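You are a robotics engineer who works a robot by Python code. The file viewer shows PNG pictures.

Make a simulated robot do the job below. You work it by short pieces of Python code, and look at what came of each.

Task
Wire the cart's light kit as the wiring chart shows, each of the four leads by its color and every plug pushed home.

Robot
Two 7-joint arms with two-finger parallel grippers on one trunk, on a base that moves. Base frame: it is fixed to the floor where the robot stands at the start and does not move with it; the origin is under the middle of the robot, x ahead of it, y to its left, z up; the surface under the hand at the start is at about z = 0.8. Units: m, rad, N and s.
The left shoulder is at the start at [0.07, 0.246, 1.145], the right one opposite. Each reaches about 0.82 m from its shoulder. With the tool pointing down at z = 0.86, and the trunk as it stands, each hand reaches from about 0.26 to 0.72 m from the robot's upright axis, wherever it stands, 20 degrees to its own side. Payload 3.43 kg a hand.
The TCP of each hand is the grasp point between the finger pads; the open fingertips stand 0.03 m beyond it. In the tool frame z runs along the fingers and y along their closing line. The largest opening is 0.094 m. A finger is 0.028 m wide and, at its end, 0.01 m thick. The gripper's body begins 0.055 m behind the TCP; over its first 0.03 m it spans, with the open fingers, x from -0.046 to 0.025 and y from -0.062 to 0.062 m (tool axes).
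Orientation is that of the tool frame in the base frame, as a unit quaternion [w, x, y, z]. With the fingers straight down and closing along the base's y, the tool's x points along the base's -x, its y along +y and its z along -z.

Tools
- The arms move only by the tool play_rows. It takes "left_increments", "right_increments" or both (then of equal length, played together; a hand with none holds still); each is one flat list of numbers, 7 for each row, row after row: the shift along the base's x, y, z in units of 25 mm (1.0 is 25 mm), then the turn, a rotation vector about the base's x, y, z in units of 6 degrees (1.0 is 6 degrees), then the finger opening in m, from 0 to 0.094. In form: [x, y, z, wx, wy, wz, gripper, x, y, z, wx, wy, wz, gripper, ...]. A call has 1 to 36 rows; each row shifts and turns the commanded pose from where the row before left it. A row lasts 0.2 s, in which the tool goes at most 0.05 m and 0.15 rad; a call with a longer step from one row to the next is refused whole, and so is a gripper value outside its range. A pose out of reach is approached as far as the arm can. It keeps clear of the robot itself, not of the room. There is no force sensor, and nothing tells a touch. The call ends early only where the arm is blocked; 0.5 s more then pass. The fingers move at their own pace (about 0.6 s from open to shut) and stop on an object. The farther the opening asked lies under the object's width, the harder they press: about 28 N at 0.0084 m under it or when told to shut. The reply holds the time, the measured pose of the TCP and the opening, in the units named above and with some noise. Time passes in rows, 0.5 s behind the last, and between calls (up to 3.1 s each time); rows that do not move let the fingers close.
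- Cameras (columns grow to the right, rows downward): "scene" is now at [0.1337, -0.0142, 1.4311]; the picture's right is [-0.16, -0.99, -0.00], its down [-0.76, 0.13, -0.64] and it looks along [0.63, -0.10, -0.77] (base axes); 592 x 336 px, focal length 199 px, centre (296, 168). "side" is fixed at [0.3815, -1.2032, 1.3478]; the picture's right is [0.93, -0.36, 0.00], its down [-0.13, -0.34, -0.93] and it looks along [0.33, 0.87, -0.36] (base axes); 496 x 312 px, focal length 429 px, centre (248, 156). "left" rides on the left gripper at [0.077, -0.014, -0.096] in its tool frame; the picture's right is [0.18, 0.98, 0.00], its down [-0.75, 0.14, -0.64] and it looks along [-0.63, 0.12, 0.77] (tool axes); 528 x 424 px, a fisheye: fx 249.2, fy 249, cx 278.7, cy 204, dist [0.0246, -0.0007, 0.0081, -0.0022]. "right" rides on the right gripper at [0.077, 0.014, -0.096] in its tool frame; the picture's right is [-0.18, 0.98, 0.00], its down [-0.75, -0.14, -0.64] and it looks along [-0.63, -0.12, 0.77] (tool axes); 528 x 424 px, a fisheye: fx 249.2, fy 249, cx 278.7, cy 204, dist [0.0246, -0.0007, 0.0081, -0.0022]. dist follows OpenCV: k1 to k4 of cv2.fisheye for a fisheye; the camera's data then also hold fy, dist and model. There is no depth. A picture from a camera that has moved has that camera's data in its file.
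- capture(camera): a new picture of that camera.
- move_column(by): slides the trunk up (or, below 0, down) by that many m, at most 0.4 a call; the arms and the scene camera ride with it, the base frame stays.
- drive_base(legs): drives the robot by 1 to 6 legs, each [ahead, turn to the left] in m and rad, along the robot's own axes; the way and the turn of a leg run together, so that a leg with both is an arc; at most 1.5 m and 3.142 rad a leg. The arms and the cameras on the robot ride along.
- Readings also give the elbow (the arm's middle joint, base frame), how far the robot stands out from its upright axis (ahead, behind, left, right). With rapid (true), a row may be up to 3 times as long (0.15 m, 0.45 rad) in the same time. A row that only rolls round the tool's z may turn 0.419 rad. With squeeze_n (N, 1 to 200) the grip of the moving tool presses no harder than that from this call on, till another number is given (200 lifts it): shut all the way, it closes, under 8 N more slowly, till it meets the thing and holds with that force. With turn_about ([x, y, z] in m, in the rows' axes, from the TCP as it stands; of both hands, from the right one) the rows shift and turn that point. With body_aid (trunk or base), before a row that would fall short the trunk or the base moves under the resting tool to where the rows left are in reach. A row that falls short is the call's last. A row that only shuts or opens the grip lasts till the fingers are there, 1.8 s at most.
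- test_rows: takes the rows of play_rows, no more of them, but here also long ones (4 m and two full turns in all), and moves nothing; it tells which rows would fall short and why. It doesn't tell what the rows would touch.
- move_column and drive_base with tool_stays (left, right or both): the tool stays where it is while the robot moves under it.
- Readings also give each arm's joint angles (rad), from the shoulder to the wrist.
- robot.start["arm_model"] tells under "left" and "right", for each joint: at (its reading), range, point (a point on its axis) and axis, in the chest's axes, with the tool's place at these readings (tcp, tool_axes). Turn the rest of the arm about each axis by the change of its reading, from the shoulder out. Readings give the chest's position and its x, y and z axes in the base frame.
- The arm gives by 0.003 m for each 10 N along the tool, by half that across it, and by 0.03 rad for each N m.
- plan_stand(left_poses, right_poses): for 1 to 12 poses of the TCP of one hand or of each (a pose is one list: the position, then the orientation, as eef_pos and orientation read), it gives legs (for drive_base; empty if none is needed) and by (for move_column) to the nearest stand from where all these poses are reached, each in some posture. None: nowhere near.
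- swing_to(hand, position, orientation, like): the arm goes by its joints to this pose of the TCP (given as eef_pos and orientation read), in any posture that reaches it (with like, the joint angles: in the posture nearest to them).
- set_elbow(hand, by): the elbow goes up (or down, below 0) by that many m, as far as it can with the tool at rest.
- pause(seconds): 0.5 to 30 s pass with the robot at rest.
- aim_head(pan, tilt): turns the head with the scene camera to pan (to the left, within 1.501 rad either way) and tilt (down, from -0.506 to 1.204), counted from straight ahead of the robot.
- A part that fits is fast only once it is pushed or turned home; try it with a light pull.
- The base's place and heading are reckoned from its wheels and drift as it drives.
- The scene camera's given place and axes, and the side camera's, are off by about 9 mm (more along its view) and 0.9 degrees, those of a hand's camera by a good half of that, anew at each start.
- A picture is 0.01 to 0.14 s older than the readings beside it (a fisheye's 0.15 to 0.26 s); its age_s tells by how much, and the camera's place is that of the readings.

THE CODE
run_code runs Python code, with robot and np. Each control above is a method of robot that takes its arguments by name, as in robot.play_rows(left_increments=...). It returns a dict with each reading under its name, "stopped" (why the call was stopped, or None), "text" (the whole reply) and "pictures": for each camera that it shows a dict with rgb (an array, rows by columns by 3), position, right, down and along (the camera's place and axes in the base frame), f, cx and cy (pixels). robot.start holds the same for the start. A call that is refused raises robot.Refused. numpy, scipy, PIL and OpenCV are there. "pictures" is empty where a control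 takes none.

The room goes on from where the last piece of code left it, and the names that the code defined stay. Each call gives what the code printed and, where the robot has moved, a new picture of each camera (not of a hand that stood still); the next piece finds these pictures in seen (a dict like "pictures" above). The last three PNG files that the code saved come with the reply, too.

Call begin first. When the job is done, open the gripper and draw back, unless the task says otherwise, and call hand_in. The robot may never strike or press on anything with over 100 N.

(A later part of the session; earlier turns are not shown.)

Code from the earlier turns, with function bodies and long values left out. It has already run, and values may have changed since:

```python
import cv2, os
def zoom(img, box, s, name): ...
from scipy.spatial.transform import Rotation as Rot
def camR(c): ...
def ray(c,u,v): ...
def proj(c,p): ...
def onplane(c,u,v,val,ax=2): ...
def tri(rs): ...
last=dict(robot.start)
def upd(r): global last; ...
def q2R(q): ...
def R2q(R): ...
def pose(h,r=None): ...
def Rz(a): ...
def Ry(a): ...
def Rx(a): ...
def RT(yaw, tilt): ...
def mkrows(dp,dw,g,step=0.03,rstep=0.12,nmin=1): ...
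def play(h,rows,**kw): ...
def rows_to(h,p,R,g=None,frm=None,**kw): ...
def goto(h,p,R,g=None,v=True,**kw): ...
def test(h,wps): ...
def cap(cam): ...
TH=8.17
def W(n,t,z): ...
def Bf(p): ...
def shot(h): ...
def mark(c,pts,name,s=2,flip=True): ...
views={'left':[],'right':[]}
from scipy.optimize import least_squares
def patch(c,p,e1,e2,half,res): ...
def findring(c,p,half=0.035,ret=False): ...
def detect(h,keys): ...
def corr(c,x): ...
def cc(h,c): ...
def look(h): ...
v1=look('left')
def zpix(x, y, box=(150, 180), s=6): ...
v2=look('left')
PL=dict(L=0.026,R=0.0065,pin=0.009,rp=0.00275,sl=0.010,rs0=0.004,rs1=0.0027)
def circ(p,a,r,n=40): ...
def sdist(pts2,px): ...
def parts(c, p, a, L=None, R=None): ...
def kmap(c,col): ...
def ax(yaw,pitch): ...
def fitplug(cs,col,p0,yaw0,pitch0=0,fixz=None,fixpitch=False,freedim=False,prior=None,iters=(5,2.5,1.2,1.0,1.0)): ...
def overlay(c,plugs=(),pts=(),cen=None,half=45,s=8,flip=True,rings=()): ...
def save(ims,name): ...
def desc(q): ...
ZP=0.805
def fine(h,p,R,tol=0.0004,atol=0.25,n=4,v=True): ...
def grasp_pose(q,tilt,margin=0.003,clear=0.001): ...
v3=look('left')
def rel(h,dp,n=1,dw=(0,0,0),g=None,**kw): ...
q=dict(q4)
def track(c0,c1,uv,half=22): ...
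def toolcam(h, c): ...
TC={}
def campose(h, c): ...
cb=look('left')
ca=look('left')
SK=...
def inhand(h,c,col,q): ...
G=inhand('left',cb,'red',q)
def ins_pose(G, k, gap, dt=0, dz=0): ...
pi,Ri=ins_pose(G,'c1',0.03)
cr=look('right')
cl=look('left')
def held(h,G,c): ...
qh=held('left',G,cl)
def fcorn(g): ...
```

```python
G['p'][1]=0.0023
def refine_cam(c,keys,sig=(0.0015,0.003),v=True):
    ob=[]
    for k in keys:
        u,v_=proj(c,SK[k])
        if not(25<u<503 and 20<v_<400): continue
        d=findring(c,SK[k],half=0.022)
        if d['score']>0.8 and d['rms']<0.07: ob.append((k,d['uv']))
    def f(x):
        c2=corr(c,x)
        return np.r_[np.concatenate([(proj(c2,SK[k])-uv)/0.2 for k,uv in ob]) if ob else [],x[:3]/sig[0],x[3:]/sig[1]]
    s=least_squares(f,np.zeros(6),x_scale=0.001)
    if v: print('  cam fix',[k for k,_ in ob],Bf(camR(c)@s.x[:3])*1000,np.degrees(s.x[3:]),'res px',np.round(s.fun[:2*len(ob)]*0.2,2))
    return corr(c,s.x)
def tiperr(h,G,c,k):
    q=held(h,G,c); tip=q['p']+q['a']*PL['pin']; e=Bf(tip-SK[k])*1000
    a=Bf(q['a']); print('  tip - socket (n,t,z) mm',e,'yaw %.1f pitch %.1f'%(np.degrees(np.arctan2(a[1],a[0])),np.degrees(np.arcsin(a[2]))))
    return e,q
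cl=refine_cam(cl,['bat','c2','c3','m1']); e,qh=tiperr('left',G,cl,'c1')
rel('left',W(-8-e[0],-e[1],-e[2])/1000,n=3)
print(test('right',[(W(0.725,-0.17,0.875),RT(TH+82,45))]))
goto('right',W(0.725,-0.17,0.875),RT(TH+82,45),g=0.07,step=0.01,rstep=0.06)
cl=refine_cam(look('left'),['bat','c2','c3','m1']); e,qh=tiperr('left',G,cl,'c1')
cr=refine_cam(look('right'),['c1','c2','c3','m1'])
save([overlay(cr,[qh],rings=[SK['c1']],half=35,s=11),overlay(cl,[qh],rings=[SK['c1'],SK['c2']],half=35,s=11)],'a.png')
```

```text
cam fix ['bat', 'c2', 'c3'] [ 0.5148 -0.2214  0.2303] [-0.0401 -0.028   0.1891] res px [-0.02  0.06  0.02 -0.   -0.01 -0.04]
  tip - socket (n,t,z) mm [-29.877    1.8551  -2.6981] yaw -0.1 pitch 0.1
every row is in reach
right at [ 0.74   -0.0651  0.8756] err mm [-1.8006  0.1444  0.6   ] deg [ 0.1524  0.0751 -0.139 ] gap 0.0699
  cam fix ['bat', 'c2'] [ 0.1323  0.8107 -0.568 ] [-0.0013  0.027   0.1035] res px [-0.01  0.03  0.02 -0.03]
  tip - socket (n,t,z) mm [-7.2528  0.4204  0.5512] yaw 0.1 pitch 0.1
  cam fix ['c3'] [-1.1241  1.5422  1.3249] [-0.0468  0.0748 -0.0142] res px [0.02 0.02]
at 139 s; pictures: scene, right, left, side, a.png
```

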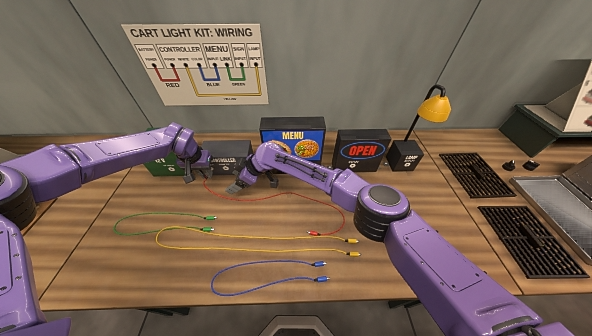

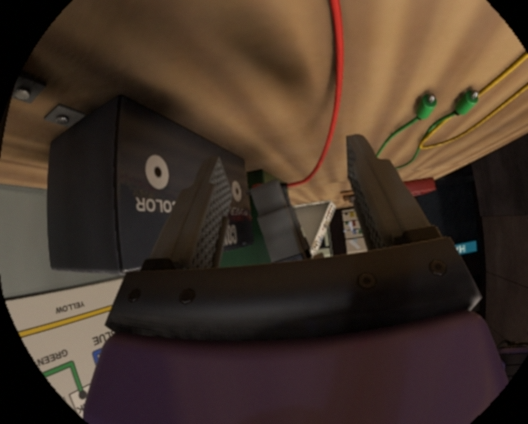

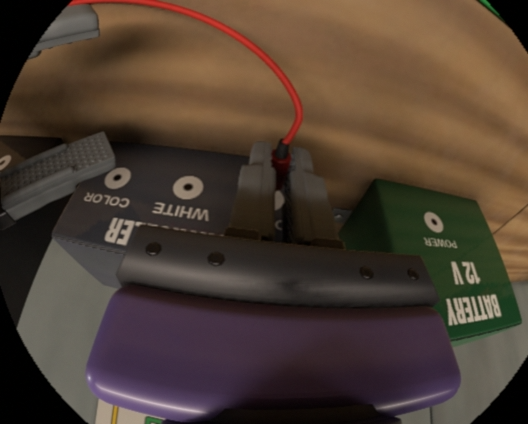

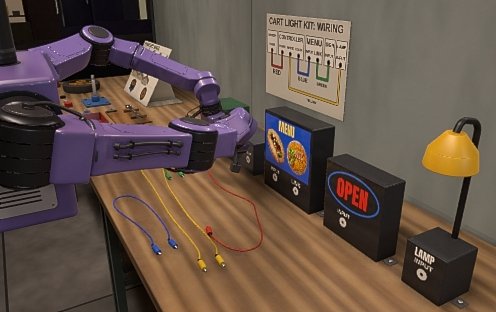

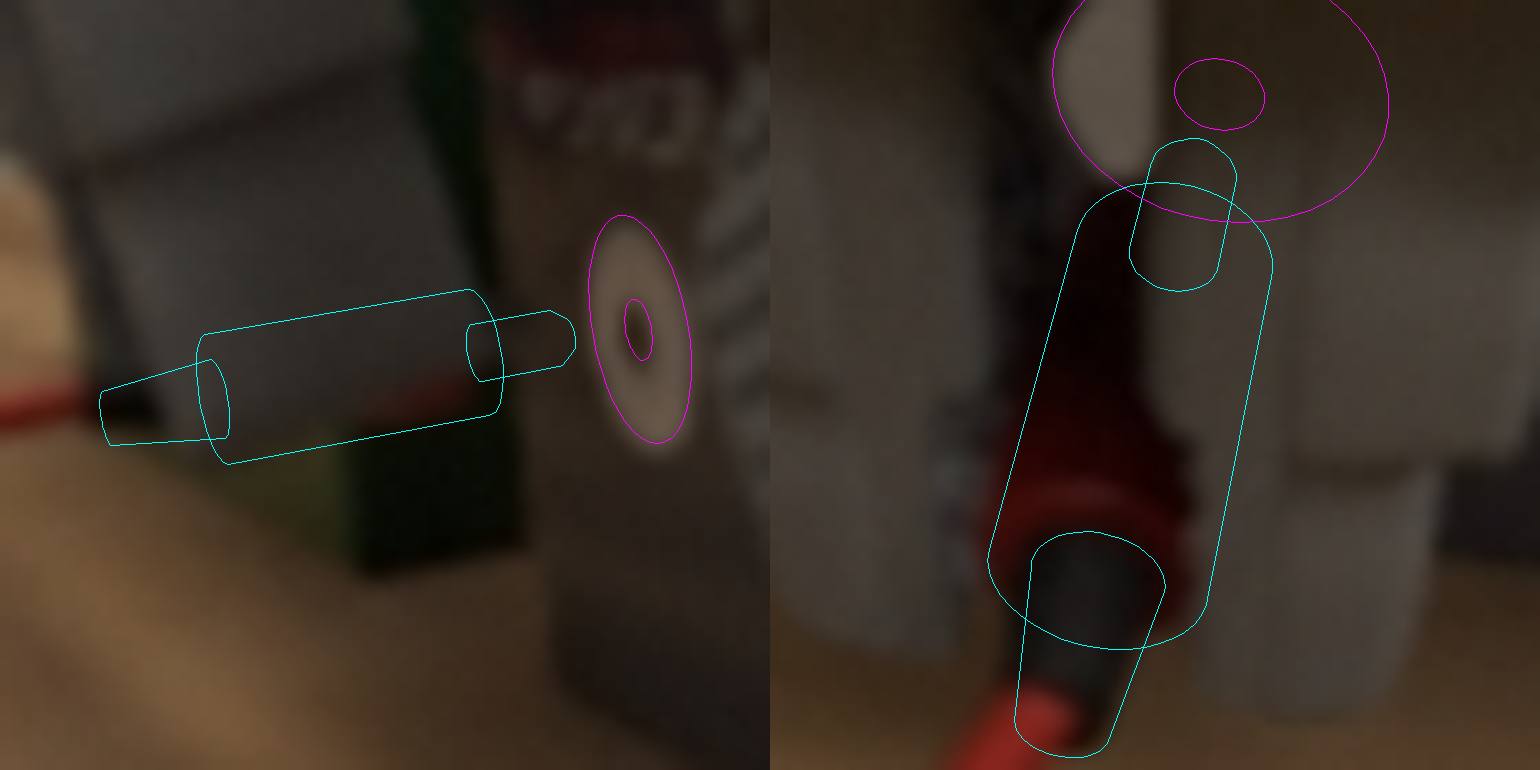

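```python
def lookn(h,n=4):
    upd(robot.pause(seconds=0.5))
    cs=[cap(h) for _ in range(n)]
    c=dict(cs[-1]); c['rgbf']=np.mean([x['rgb'].astype(np.float32) for x in cs],0); c['rgb']=np.round(c['rgbf']).astype(np.uint8)
    for k in ('position','right','down','along'): c[k]=np.mean([x[k] for x in cs],0)
    return cc(h,c)
def bright(c,g=2.2):
    d=dict(c); d['rgb']=np.clip(255*(np.asarray(c.get('rgbf',c['rgb']),np.float32)*g/255)**0.8,0,255).astype(np.uint8); return d
cr=refine_cam(lookn('right',6),['c1','c2','c3','m1'])
cl=refine_cam(lookn('left',6),['bat','c2','c3','m1']); e,qh=tiperr('left',G,cl,'c1')
cen=proj(cr,qh['p'])
save([overlay(bright(cr),[],cen=cen,half=35,s=11),overlay(bright(cr),[qh],rings=[SK['c1']],cen=cen,half=35,s=11)],'a.png')
cen=proj(cl,qh['p']-qh['a']*.01)
save([overlay(bright(cl),[],cen=cen,half=35,s=11),overlay(bright(cl),[qh],rings=[SK['c1']],cen=cen,half=35,s=11)],'b.png')
```

```text
cam fix ['c3'] [-1.0523  1.4658  1.3035] [-0.0461  0.0707 -0.0143] res px [0.02 0.01]
  cam fix ['bat', 'c2'] [ 0.1126  0.7562 -0.5373] [-0.0018  0.025   0.1055] res px [-0.01  0.03  0.02 -0.03]
  tip - socket (n,t,z) mm [-7.2729  0.3717  0.5825] yaw 0.1 pitch 0.1
at 140 s; pictures: scene, side, a.png, b.png
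```

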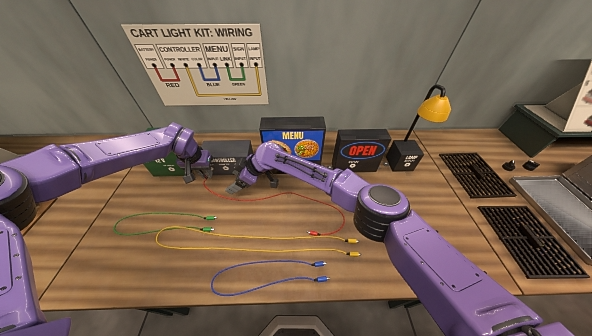

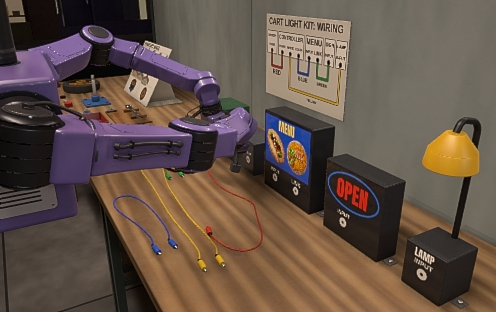

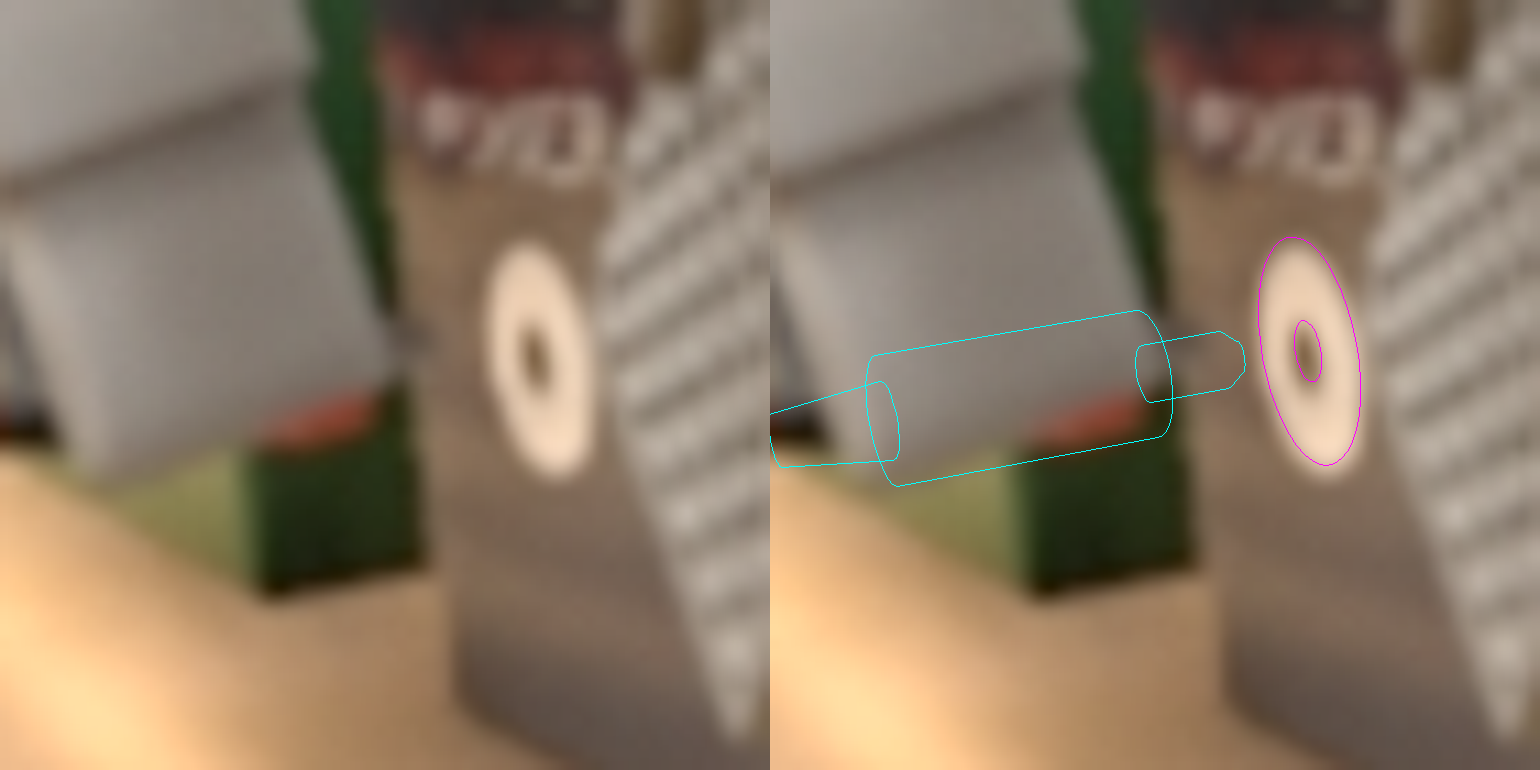

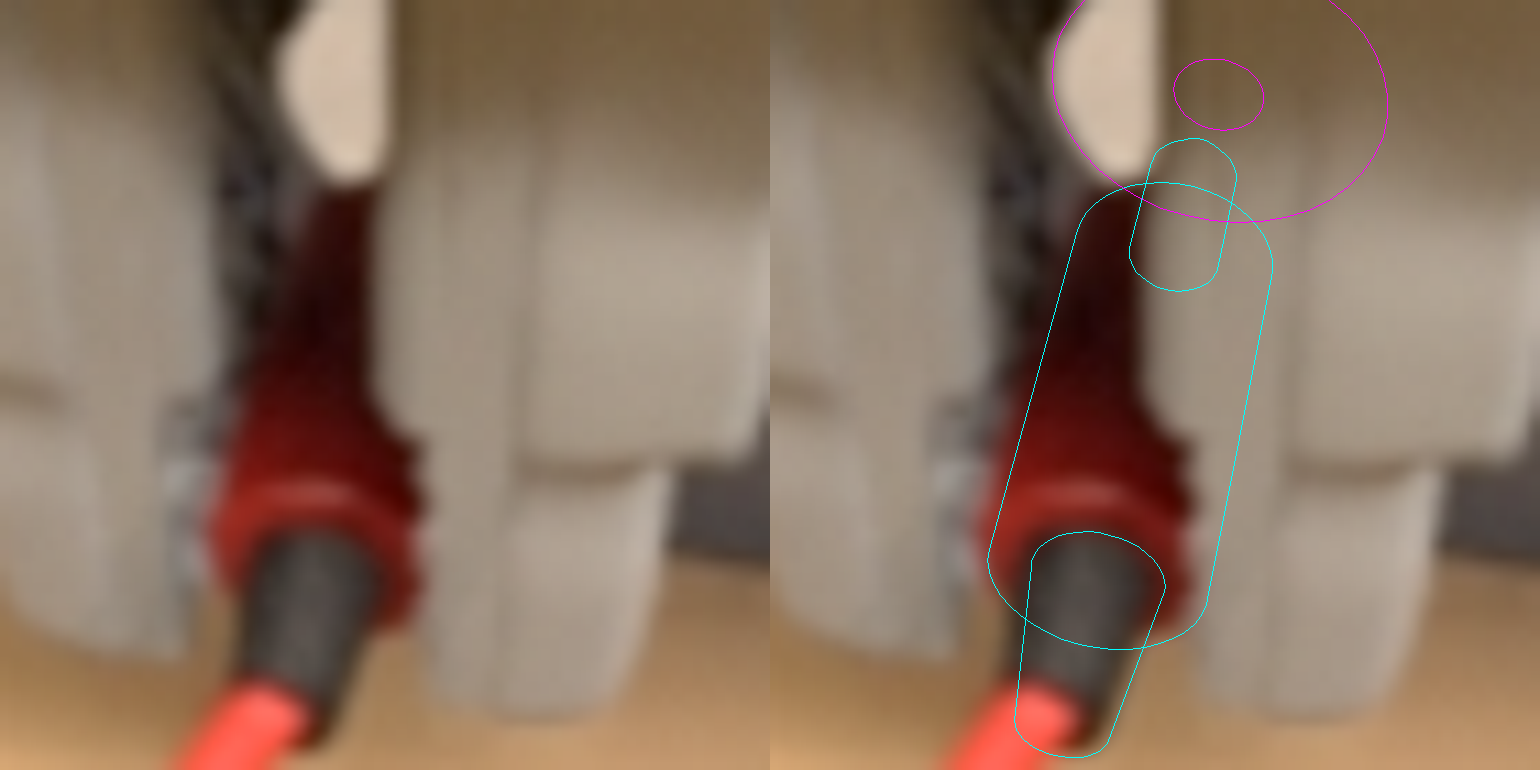

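```python
los=G['p']-TC['left']['position']; los/=np.linalg.norm(los)
G['p']=G['p']-los*0.0025; G['p'][1]=0.0026; print(G)
def servo(h,G,k,gap,keys,tol=0.5,n=8,dt=0,dz=0):
    for i in range(n):
        c=refine_cam(look(h),keys,v=False); e,q=tiperr(h,G,c,k)
        d=np.array([-gap*1000-e[0],dt*1000-e[1],dz*1000-e[2]])
        if np.hypot(d[1],d[2])<tol and abs(d[0])<1.2: break
        if i<n-1: rel(h,W(*d)/1000*(1 if np.linalg.norm(d)>2 else 0.7),n=2)
    return c,q,e
KL=['bat','c2','c3','m1']
cl,qh,e=servo('left',G,'c1',0.0025,KL)
def obsview(o,keys,qh,k,name='a.png',half=30,s=12,g=2.2):
    cr=refine_cam(lookn(o,4),keys); cen=proj(cr,SK[k]-W(0.008,0,0))
    save([overlay(bright(cr,g),[],cen=cen,half=half,s=s),overlay(bright(cr,g),[qh],rings=[SK[k]],cen=cen,half=half,s=s)],name)
    return cr
cr=obsview('right',['c1','c3'],qh,'c1')
```

```text
{'p': array([-0.016 ,  0.0026,  0.03  ]), 'a': array([-0.9784,  0.    ,  0.2068])}
  tip - socket (n,t,z) mm [-9.0886  0.6668  2.2919] yaw 0.1 pitch 0.1
  tip - socket (n,t,z) mm [-3.3776 -0.1881 -0.7969] yaw -0.0 pitch 0.1
  tip - socket (n,t,z) mm [-3.3726 -0.1202 -0.7942] yaw -0.0 pitch 0.1
  tip - socket (n,t,z) mm [-3.1843  0.0867 -0.0522] yaw -0.1 pitch 0.1
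  cam fix ['c3'] [-1.0814  1.4942  1.3059] [-0.0461  0.0723 -0.0142] res px [0.02 0.01]
at 144 s; pictures: scene, left, side, a.png
```

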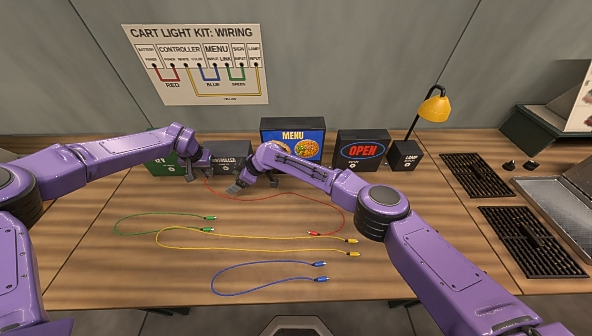

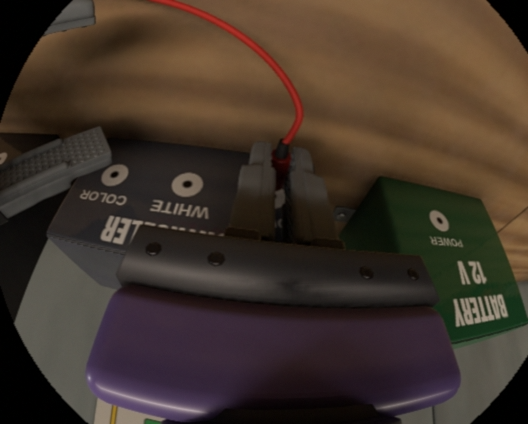

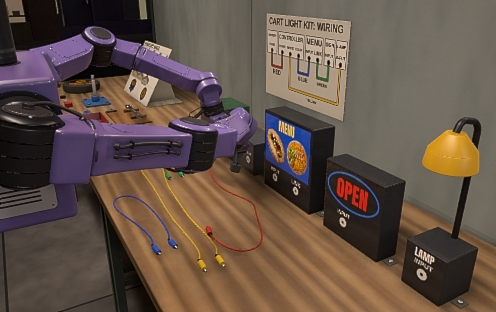

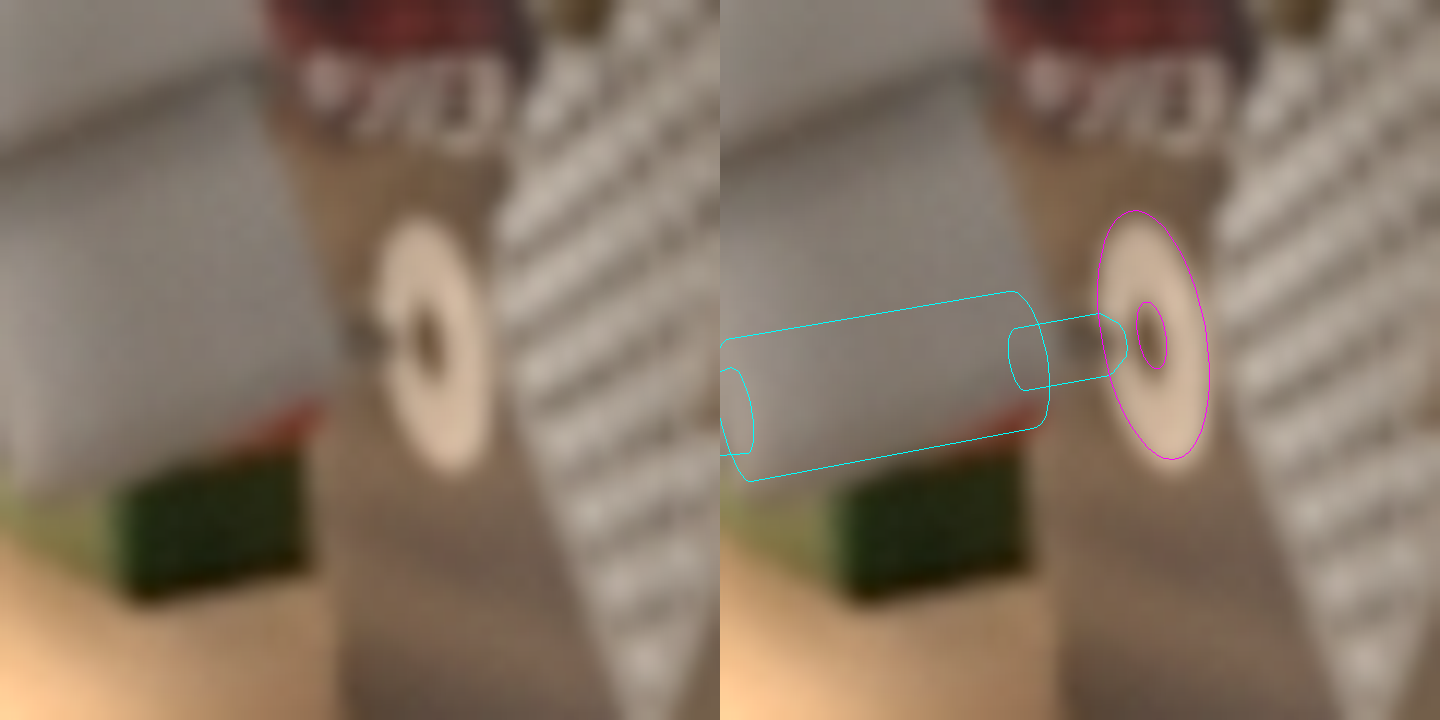

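```python
cmdn=e[0]
for i in range(5):
    rel('left',W(0.002,0,-0.0005 if i==0 else 0),n=2); cmdn+=2
    c=refine_cam(look('left'),KL,v=False); print('cmd',round(cmdn,1),end=''); e,qh=tiperr('left',G,c,'c1')
    if cmdn-e[0]>3: break
cl=c
cr=obsview('right',['c1','c3'],qh,'c1')
save([overlay(bright(cl),[qh],rings=[SK['c1']],half=35,s=11)],'b.png')
```

```text
cmd -1.2  tip - socket (n,t,z) mm [-0.7634  0.1932 -0.6248] yaw 0.0 pitch 0.0
cmd 0.8  tip - socket (n,t,z) mm [ 1.5492  0.2961 -0.9624] yaw 0.1 pitch -0.2
cmd 2.8  tip - socket (n,t,z) mm [ 2.7979  0.2827 -0.9417] yaw 0.1 pitch -0.2
cmd 4.8  tip - socket (n,t,z) mm [ 3.9713  0.3056 -0.9606] yaw 0.2 pitch -0.4
cmd 6.8  tip - socket (n,t,z) mm [ 4.7625  0.3019 -0.9589] yaw 0.2 pitch -0.6
  cam fix ['c3'] [-1.2834  1.143  -0.1416] [0.0048 0.0657 0.0121] res px [ 0.02 -0.  ]
at 150 s; pictures: scene, left, side, a.png, b.png
```

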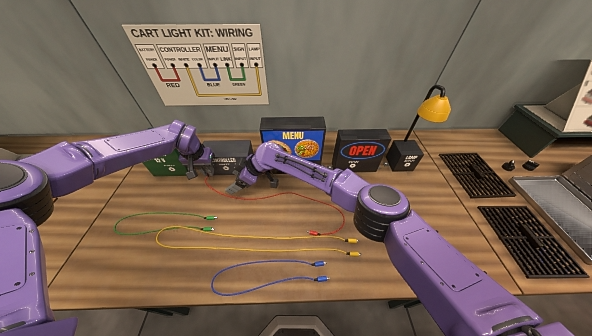

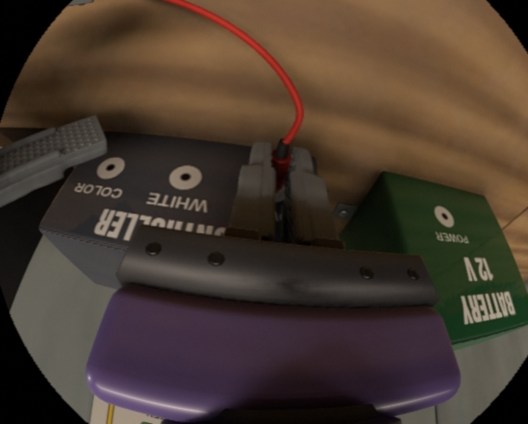

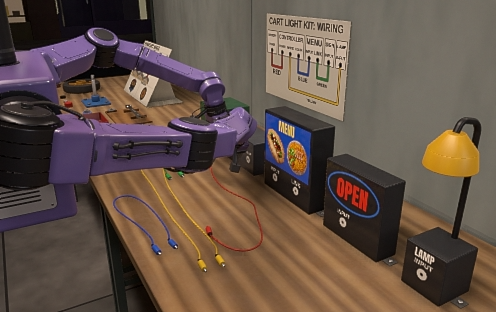

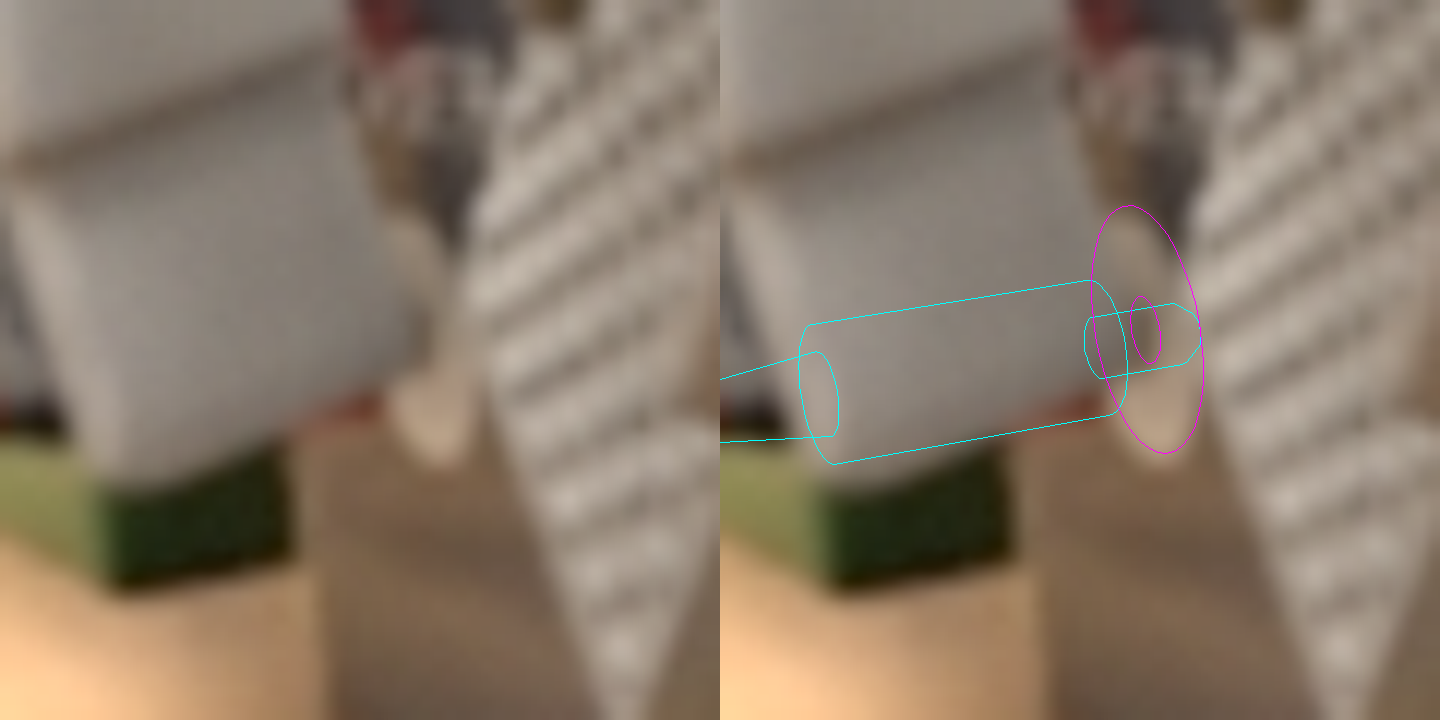

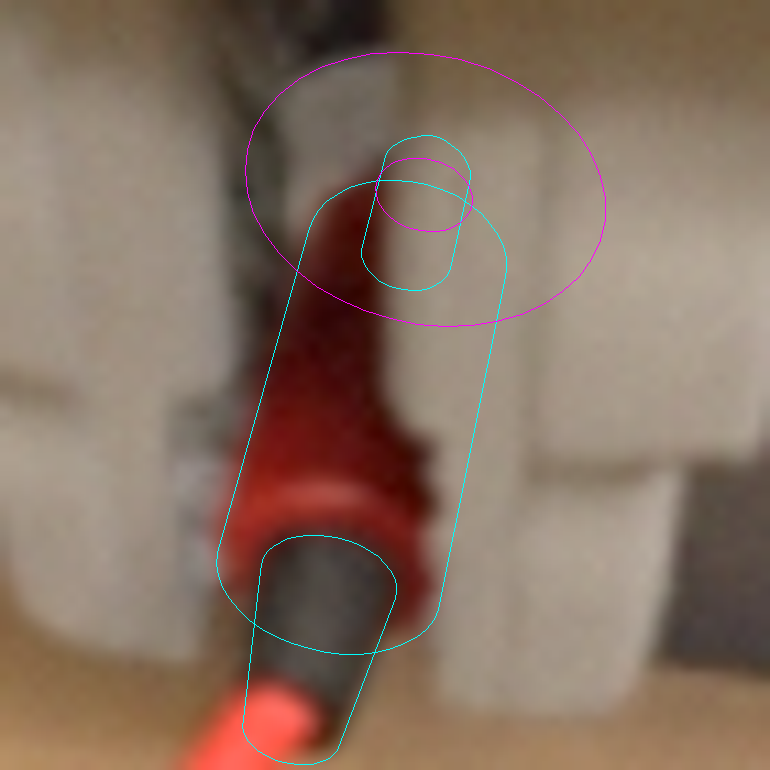

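```python
def slip(c0,c1,h='left',half=14):
    u,v=proj(TC[h],G['p']-G['a']*0.029); u,v=int(u),int(v)
    f=lambda c:cv2.GaussianBlur(np.log(c['rgb'].astype(np.float32)+8)@np.array({'red':[1,-.5,-.5],'green':[-.5,1,-.5],'blue':[-.5,-.5,1],'yellow':[.5,.5,-1]}[COL],np.float32),(0,0),.8)
    T=f(c0)[v-half:v+half,u-half:u+half].copy(); w=np.array([[1,0,u-half],[0,1,v-half]],np.float32)
    try: _,w=cv2.findTransformECC(T,f(c1),w,cv2.MOTION_TRANSLATION,(3,100,1e-6),None,1)
    except Exception: return None
    return np.round(w[:,2]-[u-half,v-half],2)
COL='red'; cref=cl
for i in range(5):
    rel('left',W(0.002,0,0),n=2); cmdn+=2
    c=refine_cam(look('left'),KL,v=False); print('cmd',round(cmdn,1),slip(cref,c),last['stopped'],end=''); e,qh=tiperr('left',G,c,'c1')
    if cmdn-e[0]>6: break
cl=c
cr=obsview('right',['c1','c3'],qh,'c1')
save([overlay(bright(cl),[qh],rings=[SK['c1']],half=35,s=11)],'b.png')
```

```text
cmd 8.8 [ 0.05 -0.02] None  tip - socket (n,t,z) mm [ 5.4129  0.3562 -0.8836] yaw 0.2 pitch -0.7
cmd 10.8 [-0.01 -0.01] None  tip - socket (n,t,z) mm [ 8.6229  0.3695 -0.8863] yaw 0.2 pitch -0.6
cmd 12.8 [ 0.05 -0.06] None  tip - socket (n,t,z) mm [ 9.8657  0.2958 -1.034 ] yaw 0.2 pitch -0.7
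cmd 14.8 [-0.02 -0.16] None  tip - socket (n,t,z) mm [ 9.7538  0.3432 -0.9335] yaw 0.1 pitch -0.9
cmd 16.8 [-0.06 -0.2 ] None  tip - socket (n,t,z) mm [ 9.7509  0.344  -0.9252] yaw 0.1 pitch -0.9
  cam fix ['c3'] [-0.6566  0.5682 -0.1293] [0.0044 0.0332 0.0073] res px [ 0.01 -0.  ]
at 157 s; pictures: scene, left, side, a.png, b.png
```

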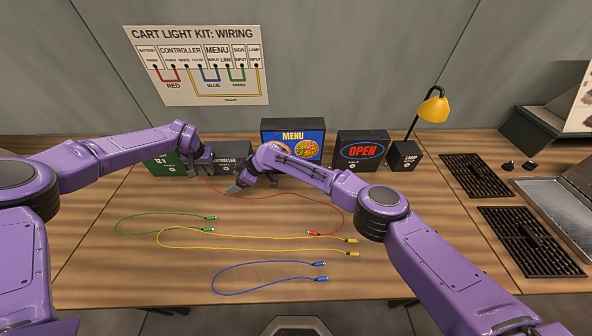

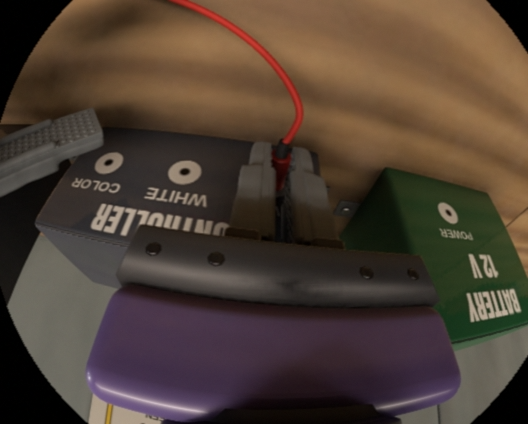

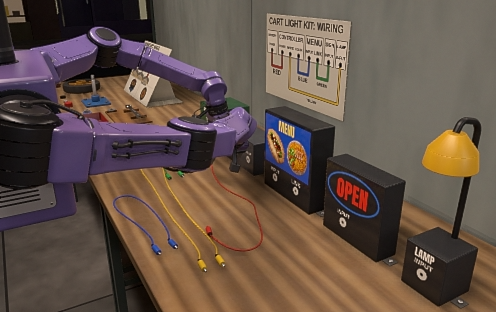

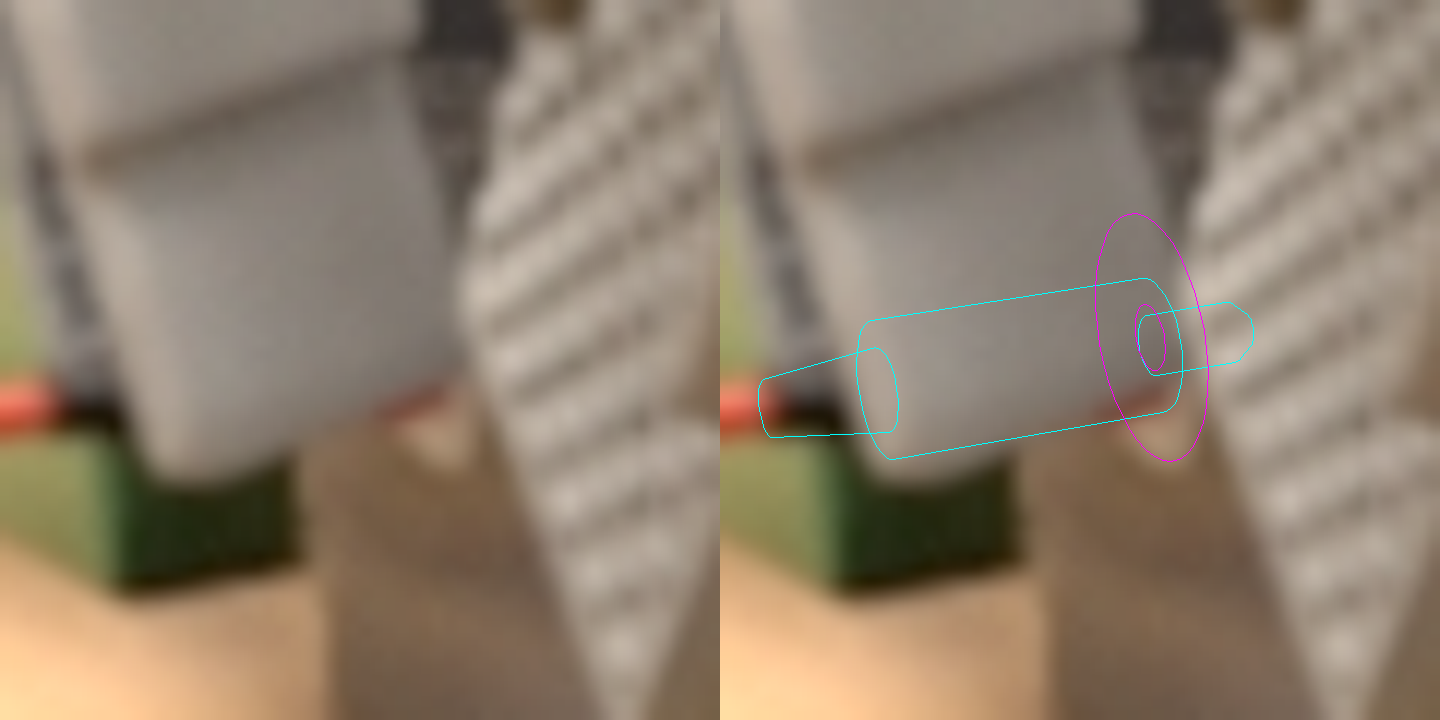

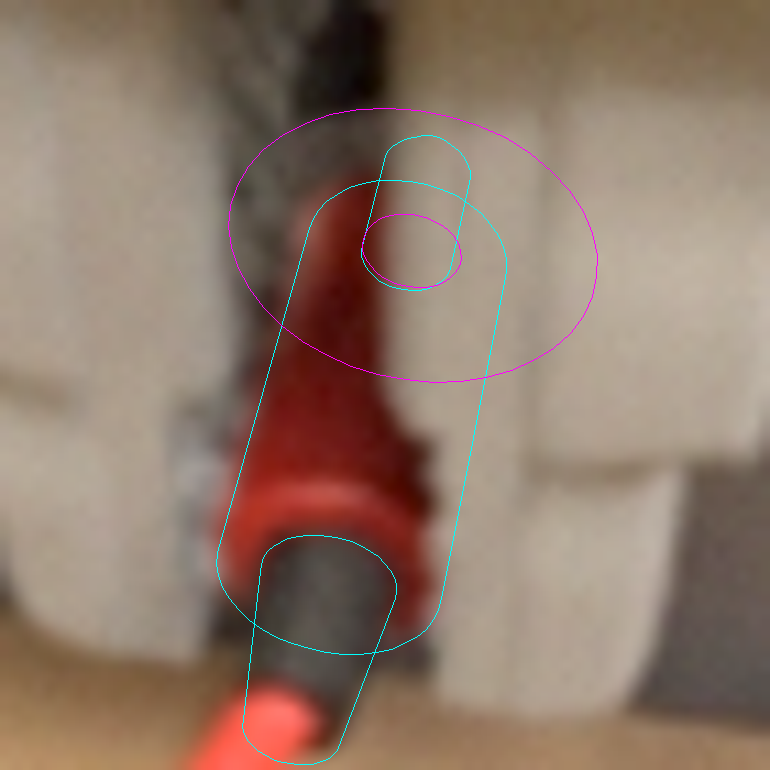

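```python
rel('left',W(-0.0065,0,0),n=2)
c=refine_cam(look('left'),KL,v=False); e,qh=tiperr('left',G,c,'c1')
rel('left',[0,0,0],n=3,g=0.034)
cl=refine_cam(lookn('left'),KL); e,qh=tiperr('left',G,cl,'c1')
rel('left',W(-0.012,0,0.03),n=4)
cl2=refine_cam(lookn('left'),KL)
qs=dict(p=SK['c1'],a=W(1,0,0))
cr=obsview('right',['c1','c3'],qs,'c1')
save([overlay(bright(cl,1.6),[qs],rings=[SK['c1']],half=35,s=11),overlay(bright(cl2,1.6),[qs],rings=[SK['c1']],half=35,s=11)],'b.png')
f=fitplug([cl,cl2,cr],'red',SK['c1'],TH,iters=(1.2,1.0)); print(desc(f))
```

```text
tip - socket (n,t,z) mm [ 9.6812  0.3972 -0.7553] yaw -0.0 pitch -0.1
  cam fix ['bat', 'c2'] [ 1.3664  0.716  -0.5178] [-0.0375 -0.0215  0.1668] res px [-0.03  0.05  0.02 -0.03]
  tip - socket (n,t,z) mm [10.041  -0.2149  0.3601] yaw -0.1 pitch 0.4
  cam fix ['bat', 'c2'] [ 0.6673  0.484  -1.306 ] [ 0.0008 -0.0437  0.199 ] res px [-0.04  0.06  0.03 -0.06]
  cam fix ['c3'] [-1.628   1.3852 -0.3147] [0.0115 0.0812 0.0174] res px [ 0.03 -0.  ]
p [ 0.8051 -0.0449  0.8447] yaw -0.5 pitch -0.2 L 26.00 R 6.11 rms 1.33
at 162 s; pictures: scene, left, side, a.png, b.png
```

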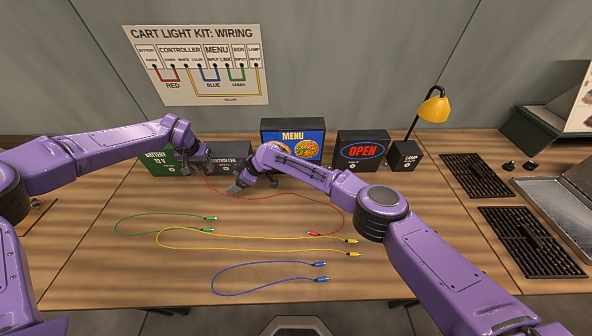

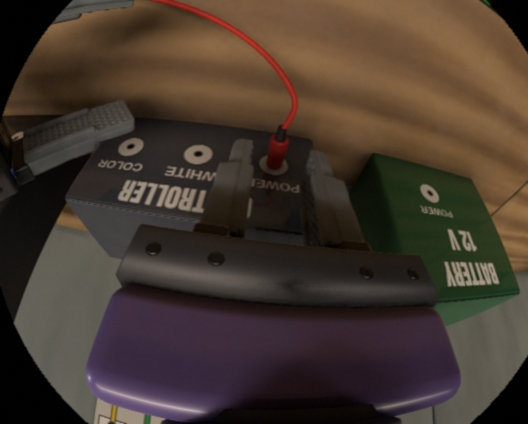

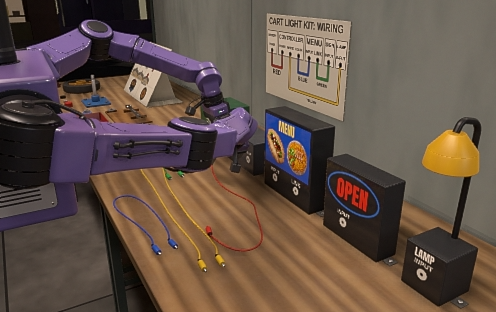

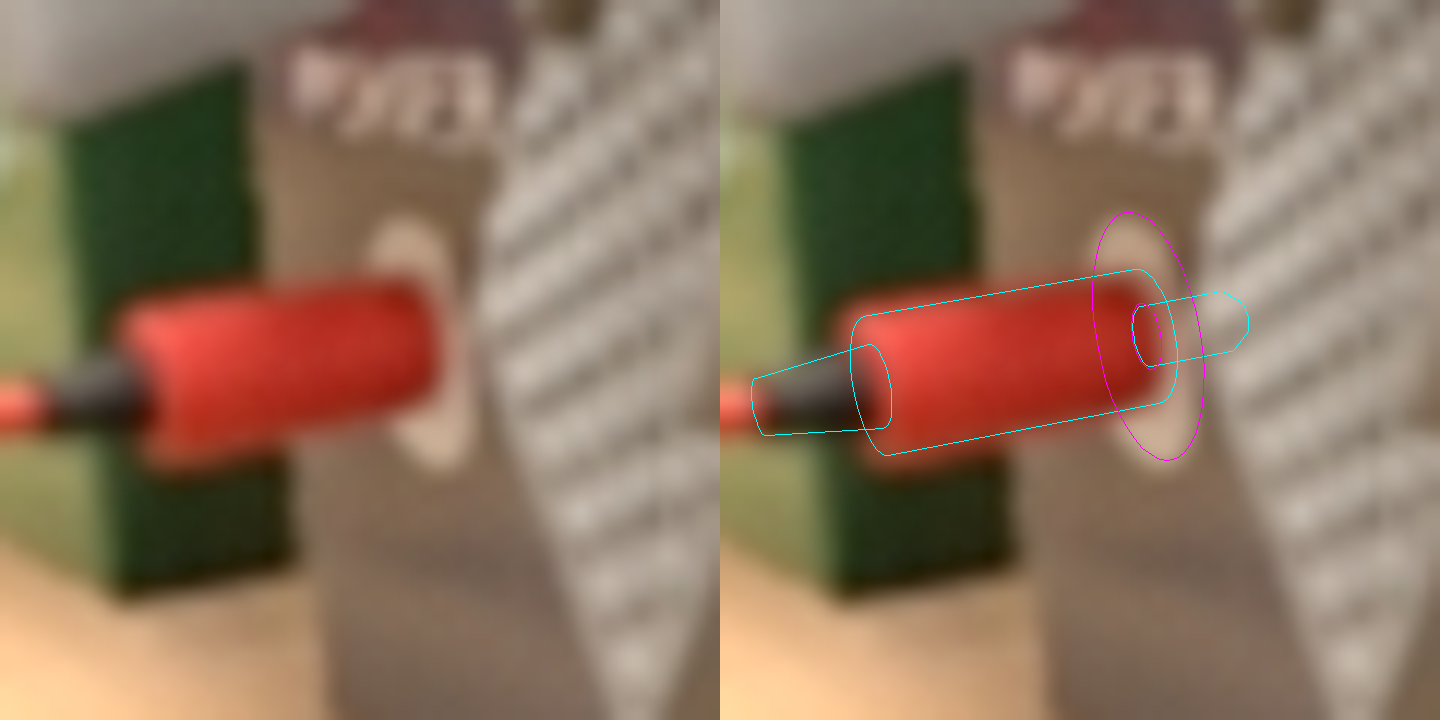

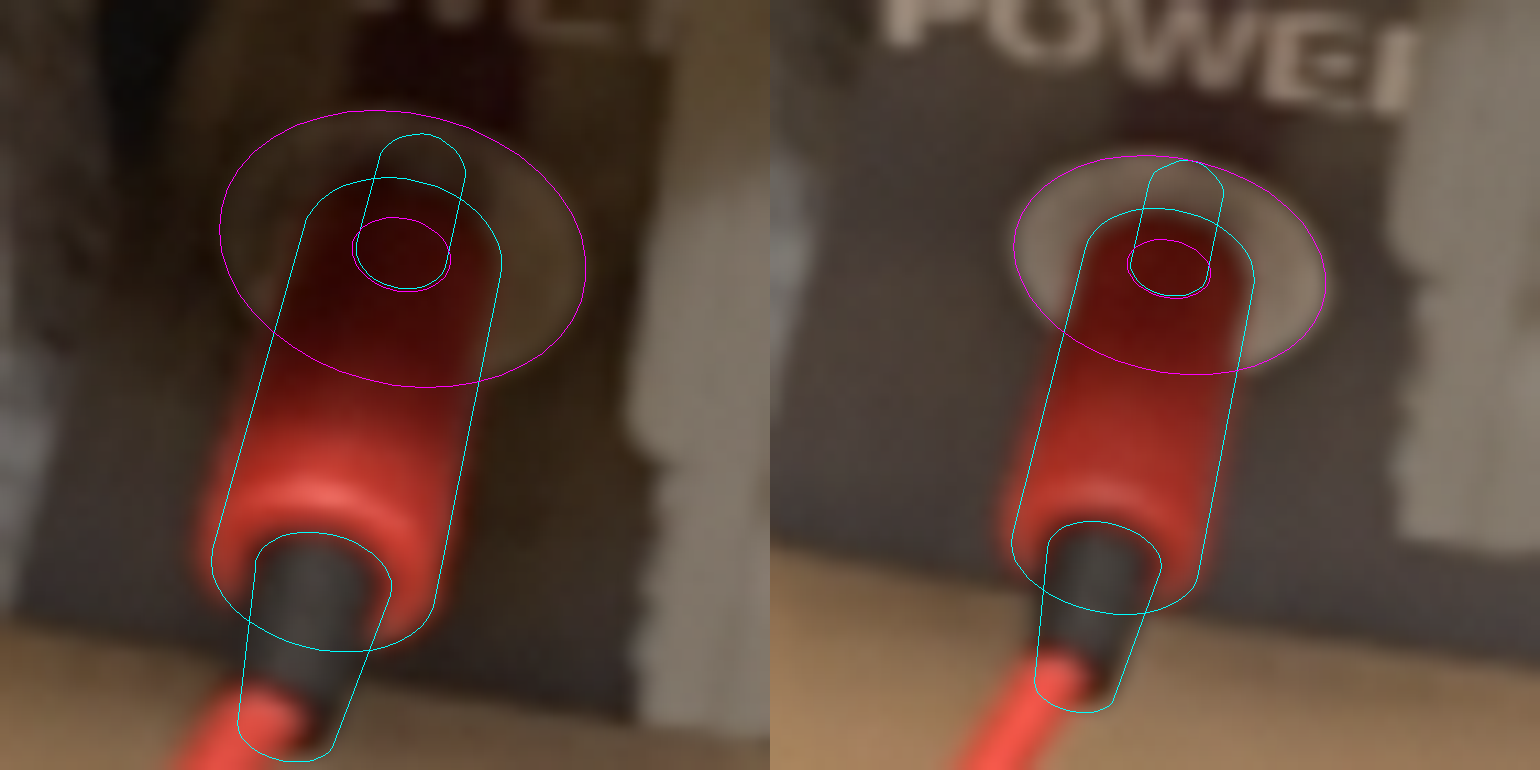

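```python
cl,qh,e=servo('left',G,'c1',-0.0045,KL,tol=0.7,dz=0.012,n=3)
cl,qh,e=servo('left',G,'c1',-0.0045,KL,tol=0.6,n=4)
rel('left',[0,0,0],n=1,g=0.018); r=rel('left',[0,0,0],n=4,g=0.0); print(r['left_finger_gap'])
cref=refine_cam(look('left'),KL,v=False); tiperr('left',G,cref,'c1')
for d in (0.003,0.003,-0.006,-0.002,0.002,0.002,-0.002):
    rel('left',W(d,0,0),n=2)
    c=refine_cam(look('left'),KL,v=False); print(d,slip(cref,c),end=''); e,qh=tiperr('left',G,c,'c1')
rel('left',[0,0,0],n=3,g=0.034)
rel('left',W(-0.012,0,0.03),n=4)
cl2=refine_cam(lookn('left'),KL)
save([overlay(bright(cl2,1.6),[qs],rings=[SK['c1']],half=35,s=11)],'b.png')
```

```text
tip - socket (n,t,z) mm [-1.8761 -0.0621 30.8565] yaw -0.0 pitch 0.3
  tip - socket (n,t,z) mm [ 4.7338 -0.0104 11.1379] yaw -0.0 pitch 0.3
  tip - socket (n,t,z) mm [ 4.6874  0.0998 11.3197] yaw -0.0 pitch 0.3
  tip - socket (n,t,z) mm [ 4.678   0.0765 11.2921] yaw -0.0 pitch 0.3
  tip - socket (n,t,z) mm [4.4903 0.3267 0.3722] yaw 0.0 pitch 0.4
0.0118
  tip - socket (n,t,z) mm [4.3977 0.4789 0.2766] yaw -0.1 pitch 0.2
0.003 [-0.02  0.07]  tip - socket (n,t,z) mm [4.4683 0.4518 0.226 ] yaw -0.0 pitch -0.1
0.003 [0.02 0.15]  tip - socket (n,t,z) mm [4.4574 0.4586 0.2371] yaw 0.1 pitch -0.5
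-0.006 [-0.08  0.07]  tip - socket (n,t,z) mm [4.4591 0.4296 0.2385] yaw -0.0 pitch 0.3
-0.002 [-0.07  0.2 ]  tip - socket (n,t,z) mm [4.3571 0.4732 0.3207] yaw 0.0 pitch 0.6
0.002 [-0.15  0.01]  tip - socket (n,t,z) mm [4.356  0.468  0.3181] yaw -0.1 pitch 0.5
0.002 [-0.06 -0.05]  tip - socket (n,t,z) mm [4.5525 0.345  0.1266] yaw 0.1 pitch 0.2
-0.002 [0.04 0.05]  tip - socket (n,t,z) mm [4.4133 0.4057 0.2597] yaw 0.1 pitch 0.5
  cam fix ['bat', 'c2'] [ 0.6962 -0.3752 -0.2469] [-0.0254 -0.0643  0.1591] res px [-0.03  0.06  0.01 -0.05]
at 180 s; pictures: scene, left, side, b.png
```

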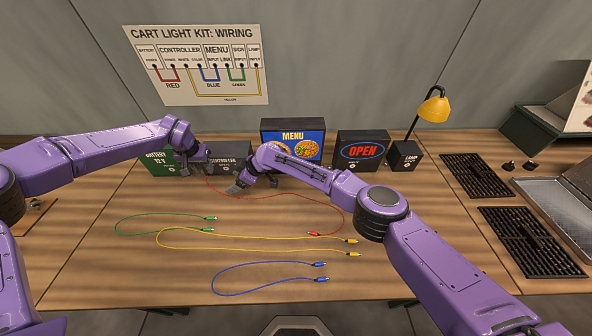

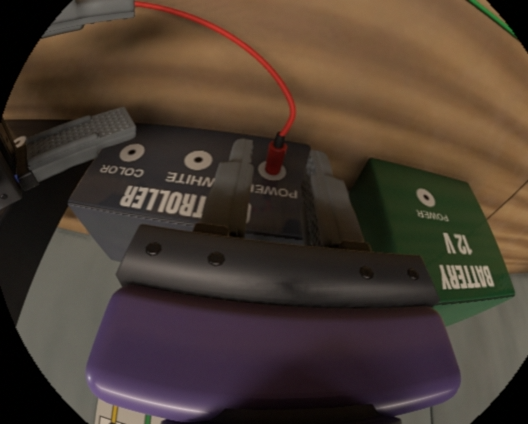

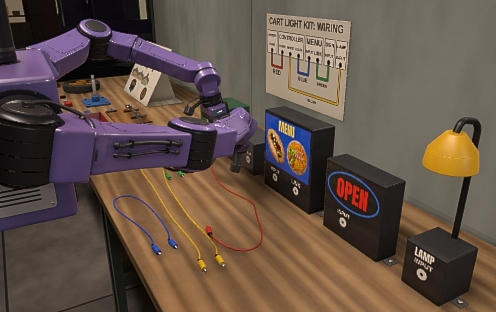

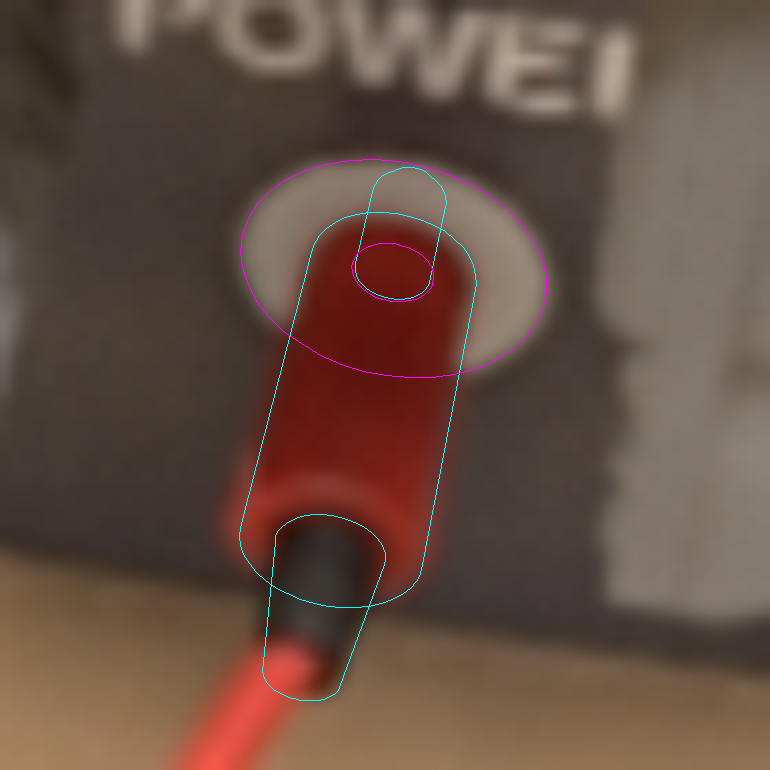

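```python
goto('right',W(0.62,-0.35,0.97),RT(TH+50,30),g=0.094)
goto('right',W(0.50,-0.80,1.05),RT(TH,10))
rel('left',W(-0.05,0,0.04),n=3)
def blobs(c,col,minw=0.008):
    im=c['rgb'].astype(np.float32); r,g,b=im[...,0],im[...,1],im[...,2]
    m={'red':(r>2.2*g)&(r>2.2*b)&(r>50),'green':(g>1.4*r)&(g>1.3*b)&(g>45),'blue':(b>1.6*r)&(b>1.3*g)&(b>55),'yellow':(g>2.3*b)&(r>g)&(g>0.65*r)&(r>90)}[col]
    dt=cv2.distanceTransform(m.astype(np.uint8),cv2.DIST_L2,5)
    ys,xs=np.nonzero(dt>1.5); mm=np.zeros(m.shape,np.uint8)
    for x,y in zip(xs,ys):
        o,d=ray(c,x,y)
        if d[2]>-0.1: continue
        dist=(ZP-o[2])/d[2]
        if dt[y,x]*dist/c['f']>minw/2: mm[y,x]=1
    n,lab=cv2.connectedComponents(mm); out=[]
    for i in range(1,n):
        ys,xs=np.nonzero(lab==i)
        if len(xs)<4: continue
        X=np.array([onplane(c,x,y,ZP) for x,y in zip(xs,ys)])
        if Bf(X.mean(0))[0]>0.79: continue
        _,sv,Vt=np.linalg.svd(X-X.mean(0),full_matrices=False)
        out.append((X.mean(0),np.degrees(np.arctan2(Vt[0,1],Vt[0,0]))))
        print('  blob',col,Bf(X.mean(0)),'dir',round((out[-1][1]-TH+90)%180-90,1),len(xs))
    return out
ZP=0.806
goto('left',W(0.60,-0.41,0.87),RT(TH+15,5))
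v1=look('left'); bl=blobs(v1,'red'); print(last['left_joint angles'])
```

```text
right at [ 0.6613 -0.2594  0.9694] err mm [-2.1462 -1.0608 -0.6   ] deg [-0.0073 -0.0779 -0.2293] gap 0.0938
right at [ 0.6076 -0.7198  1.052 ] err mm [-1.0139  1.0253  2.    ] deg [0.4115 0.0252 0.2665] gap 0.0938
left at [ 0.6506 -0.3201  0.8721] err mm [-1.5758  0.4724  2.1   ] deg [-0.1326 -0.2909 -0.3129] gap 0.0338
  blob red [ 0.5506 -0.4238  0.806 ] dir 77.0 107
[1.838, 0.122, 1.045, 1.63, 1.379, 1.285, -1.792]
at 191 s; pictures: scene, right, left, side
```

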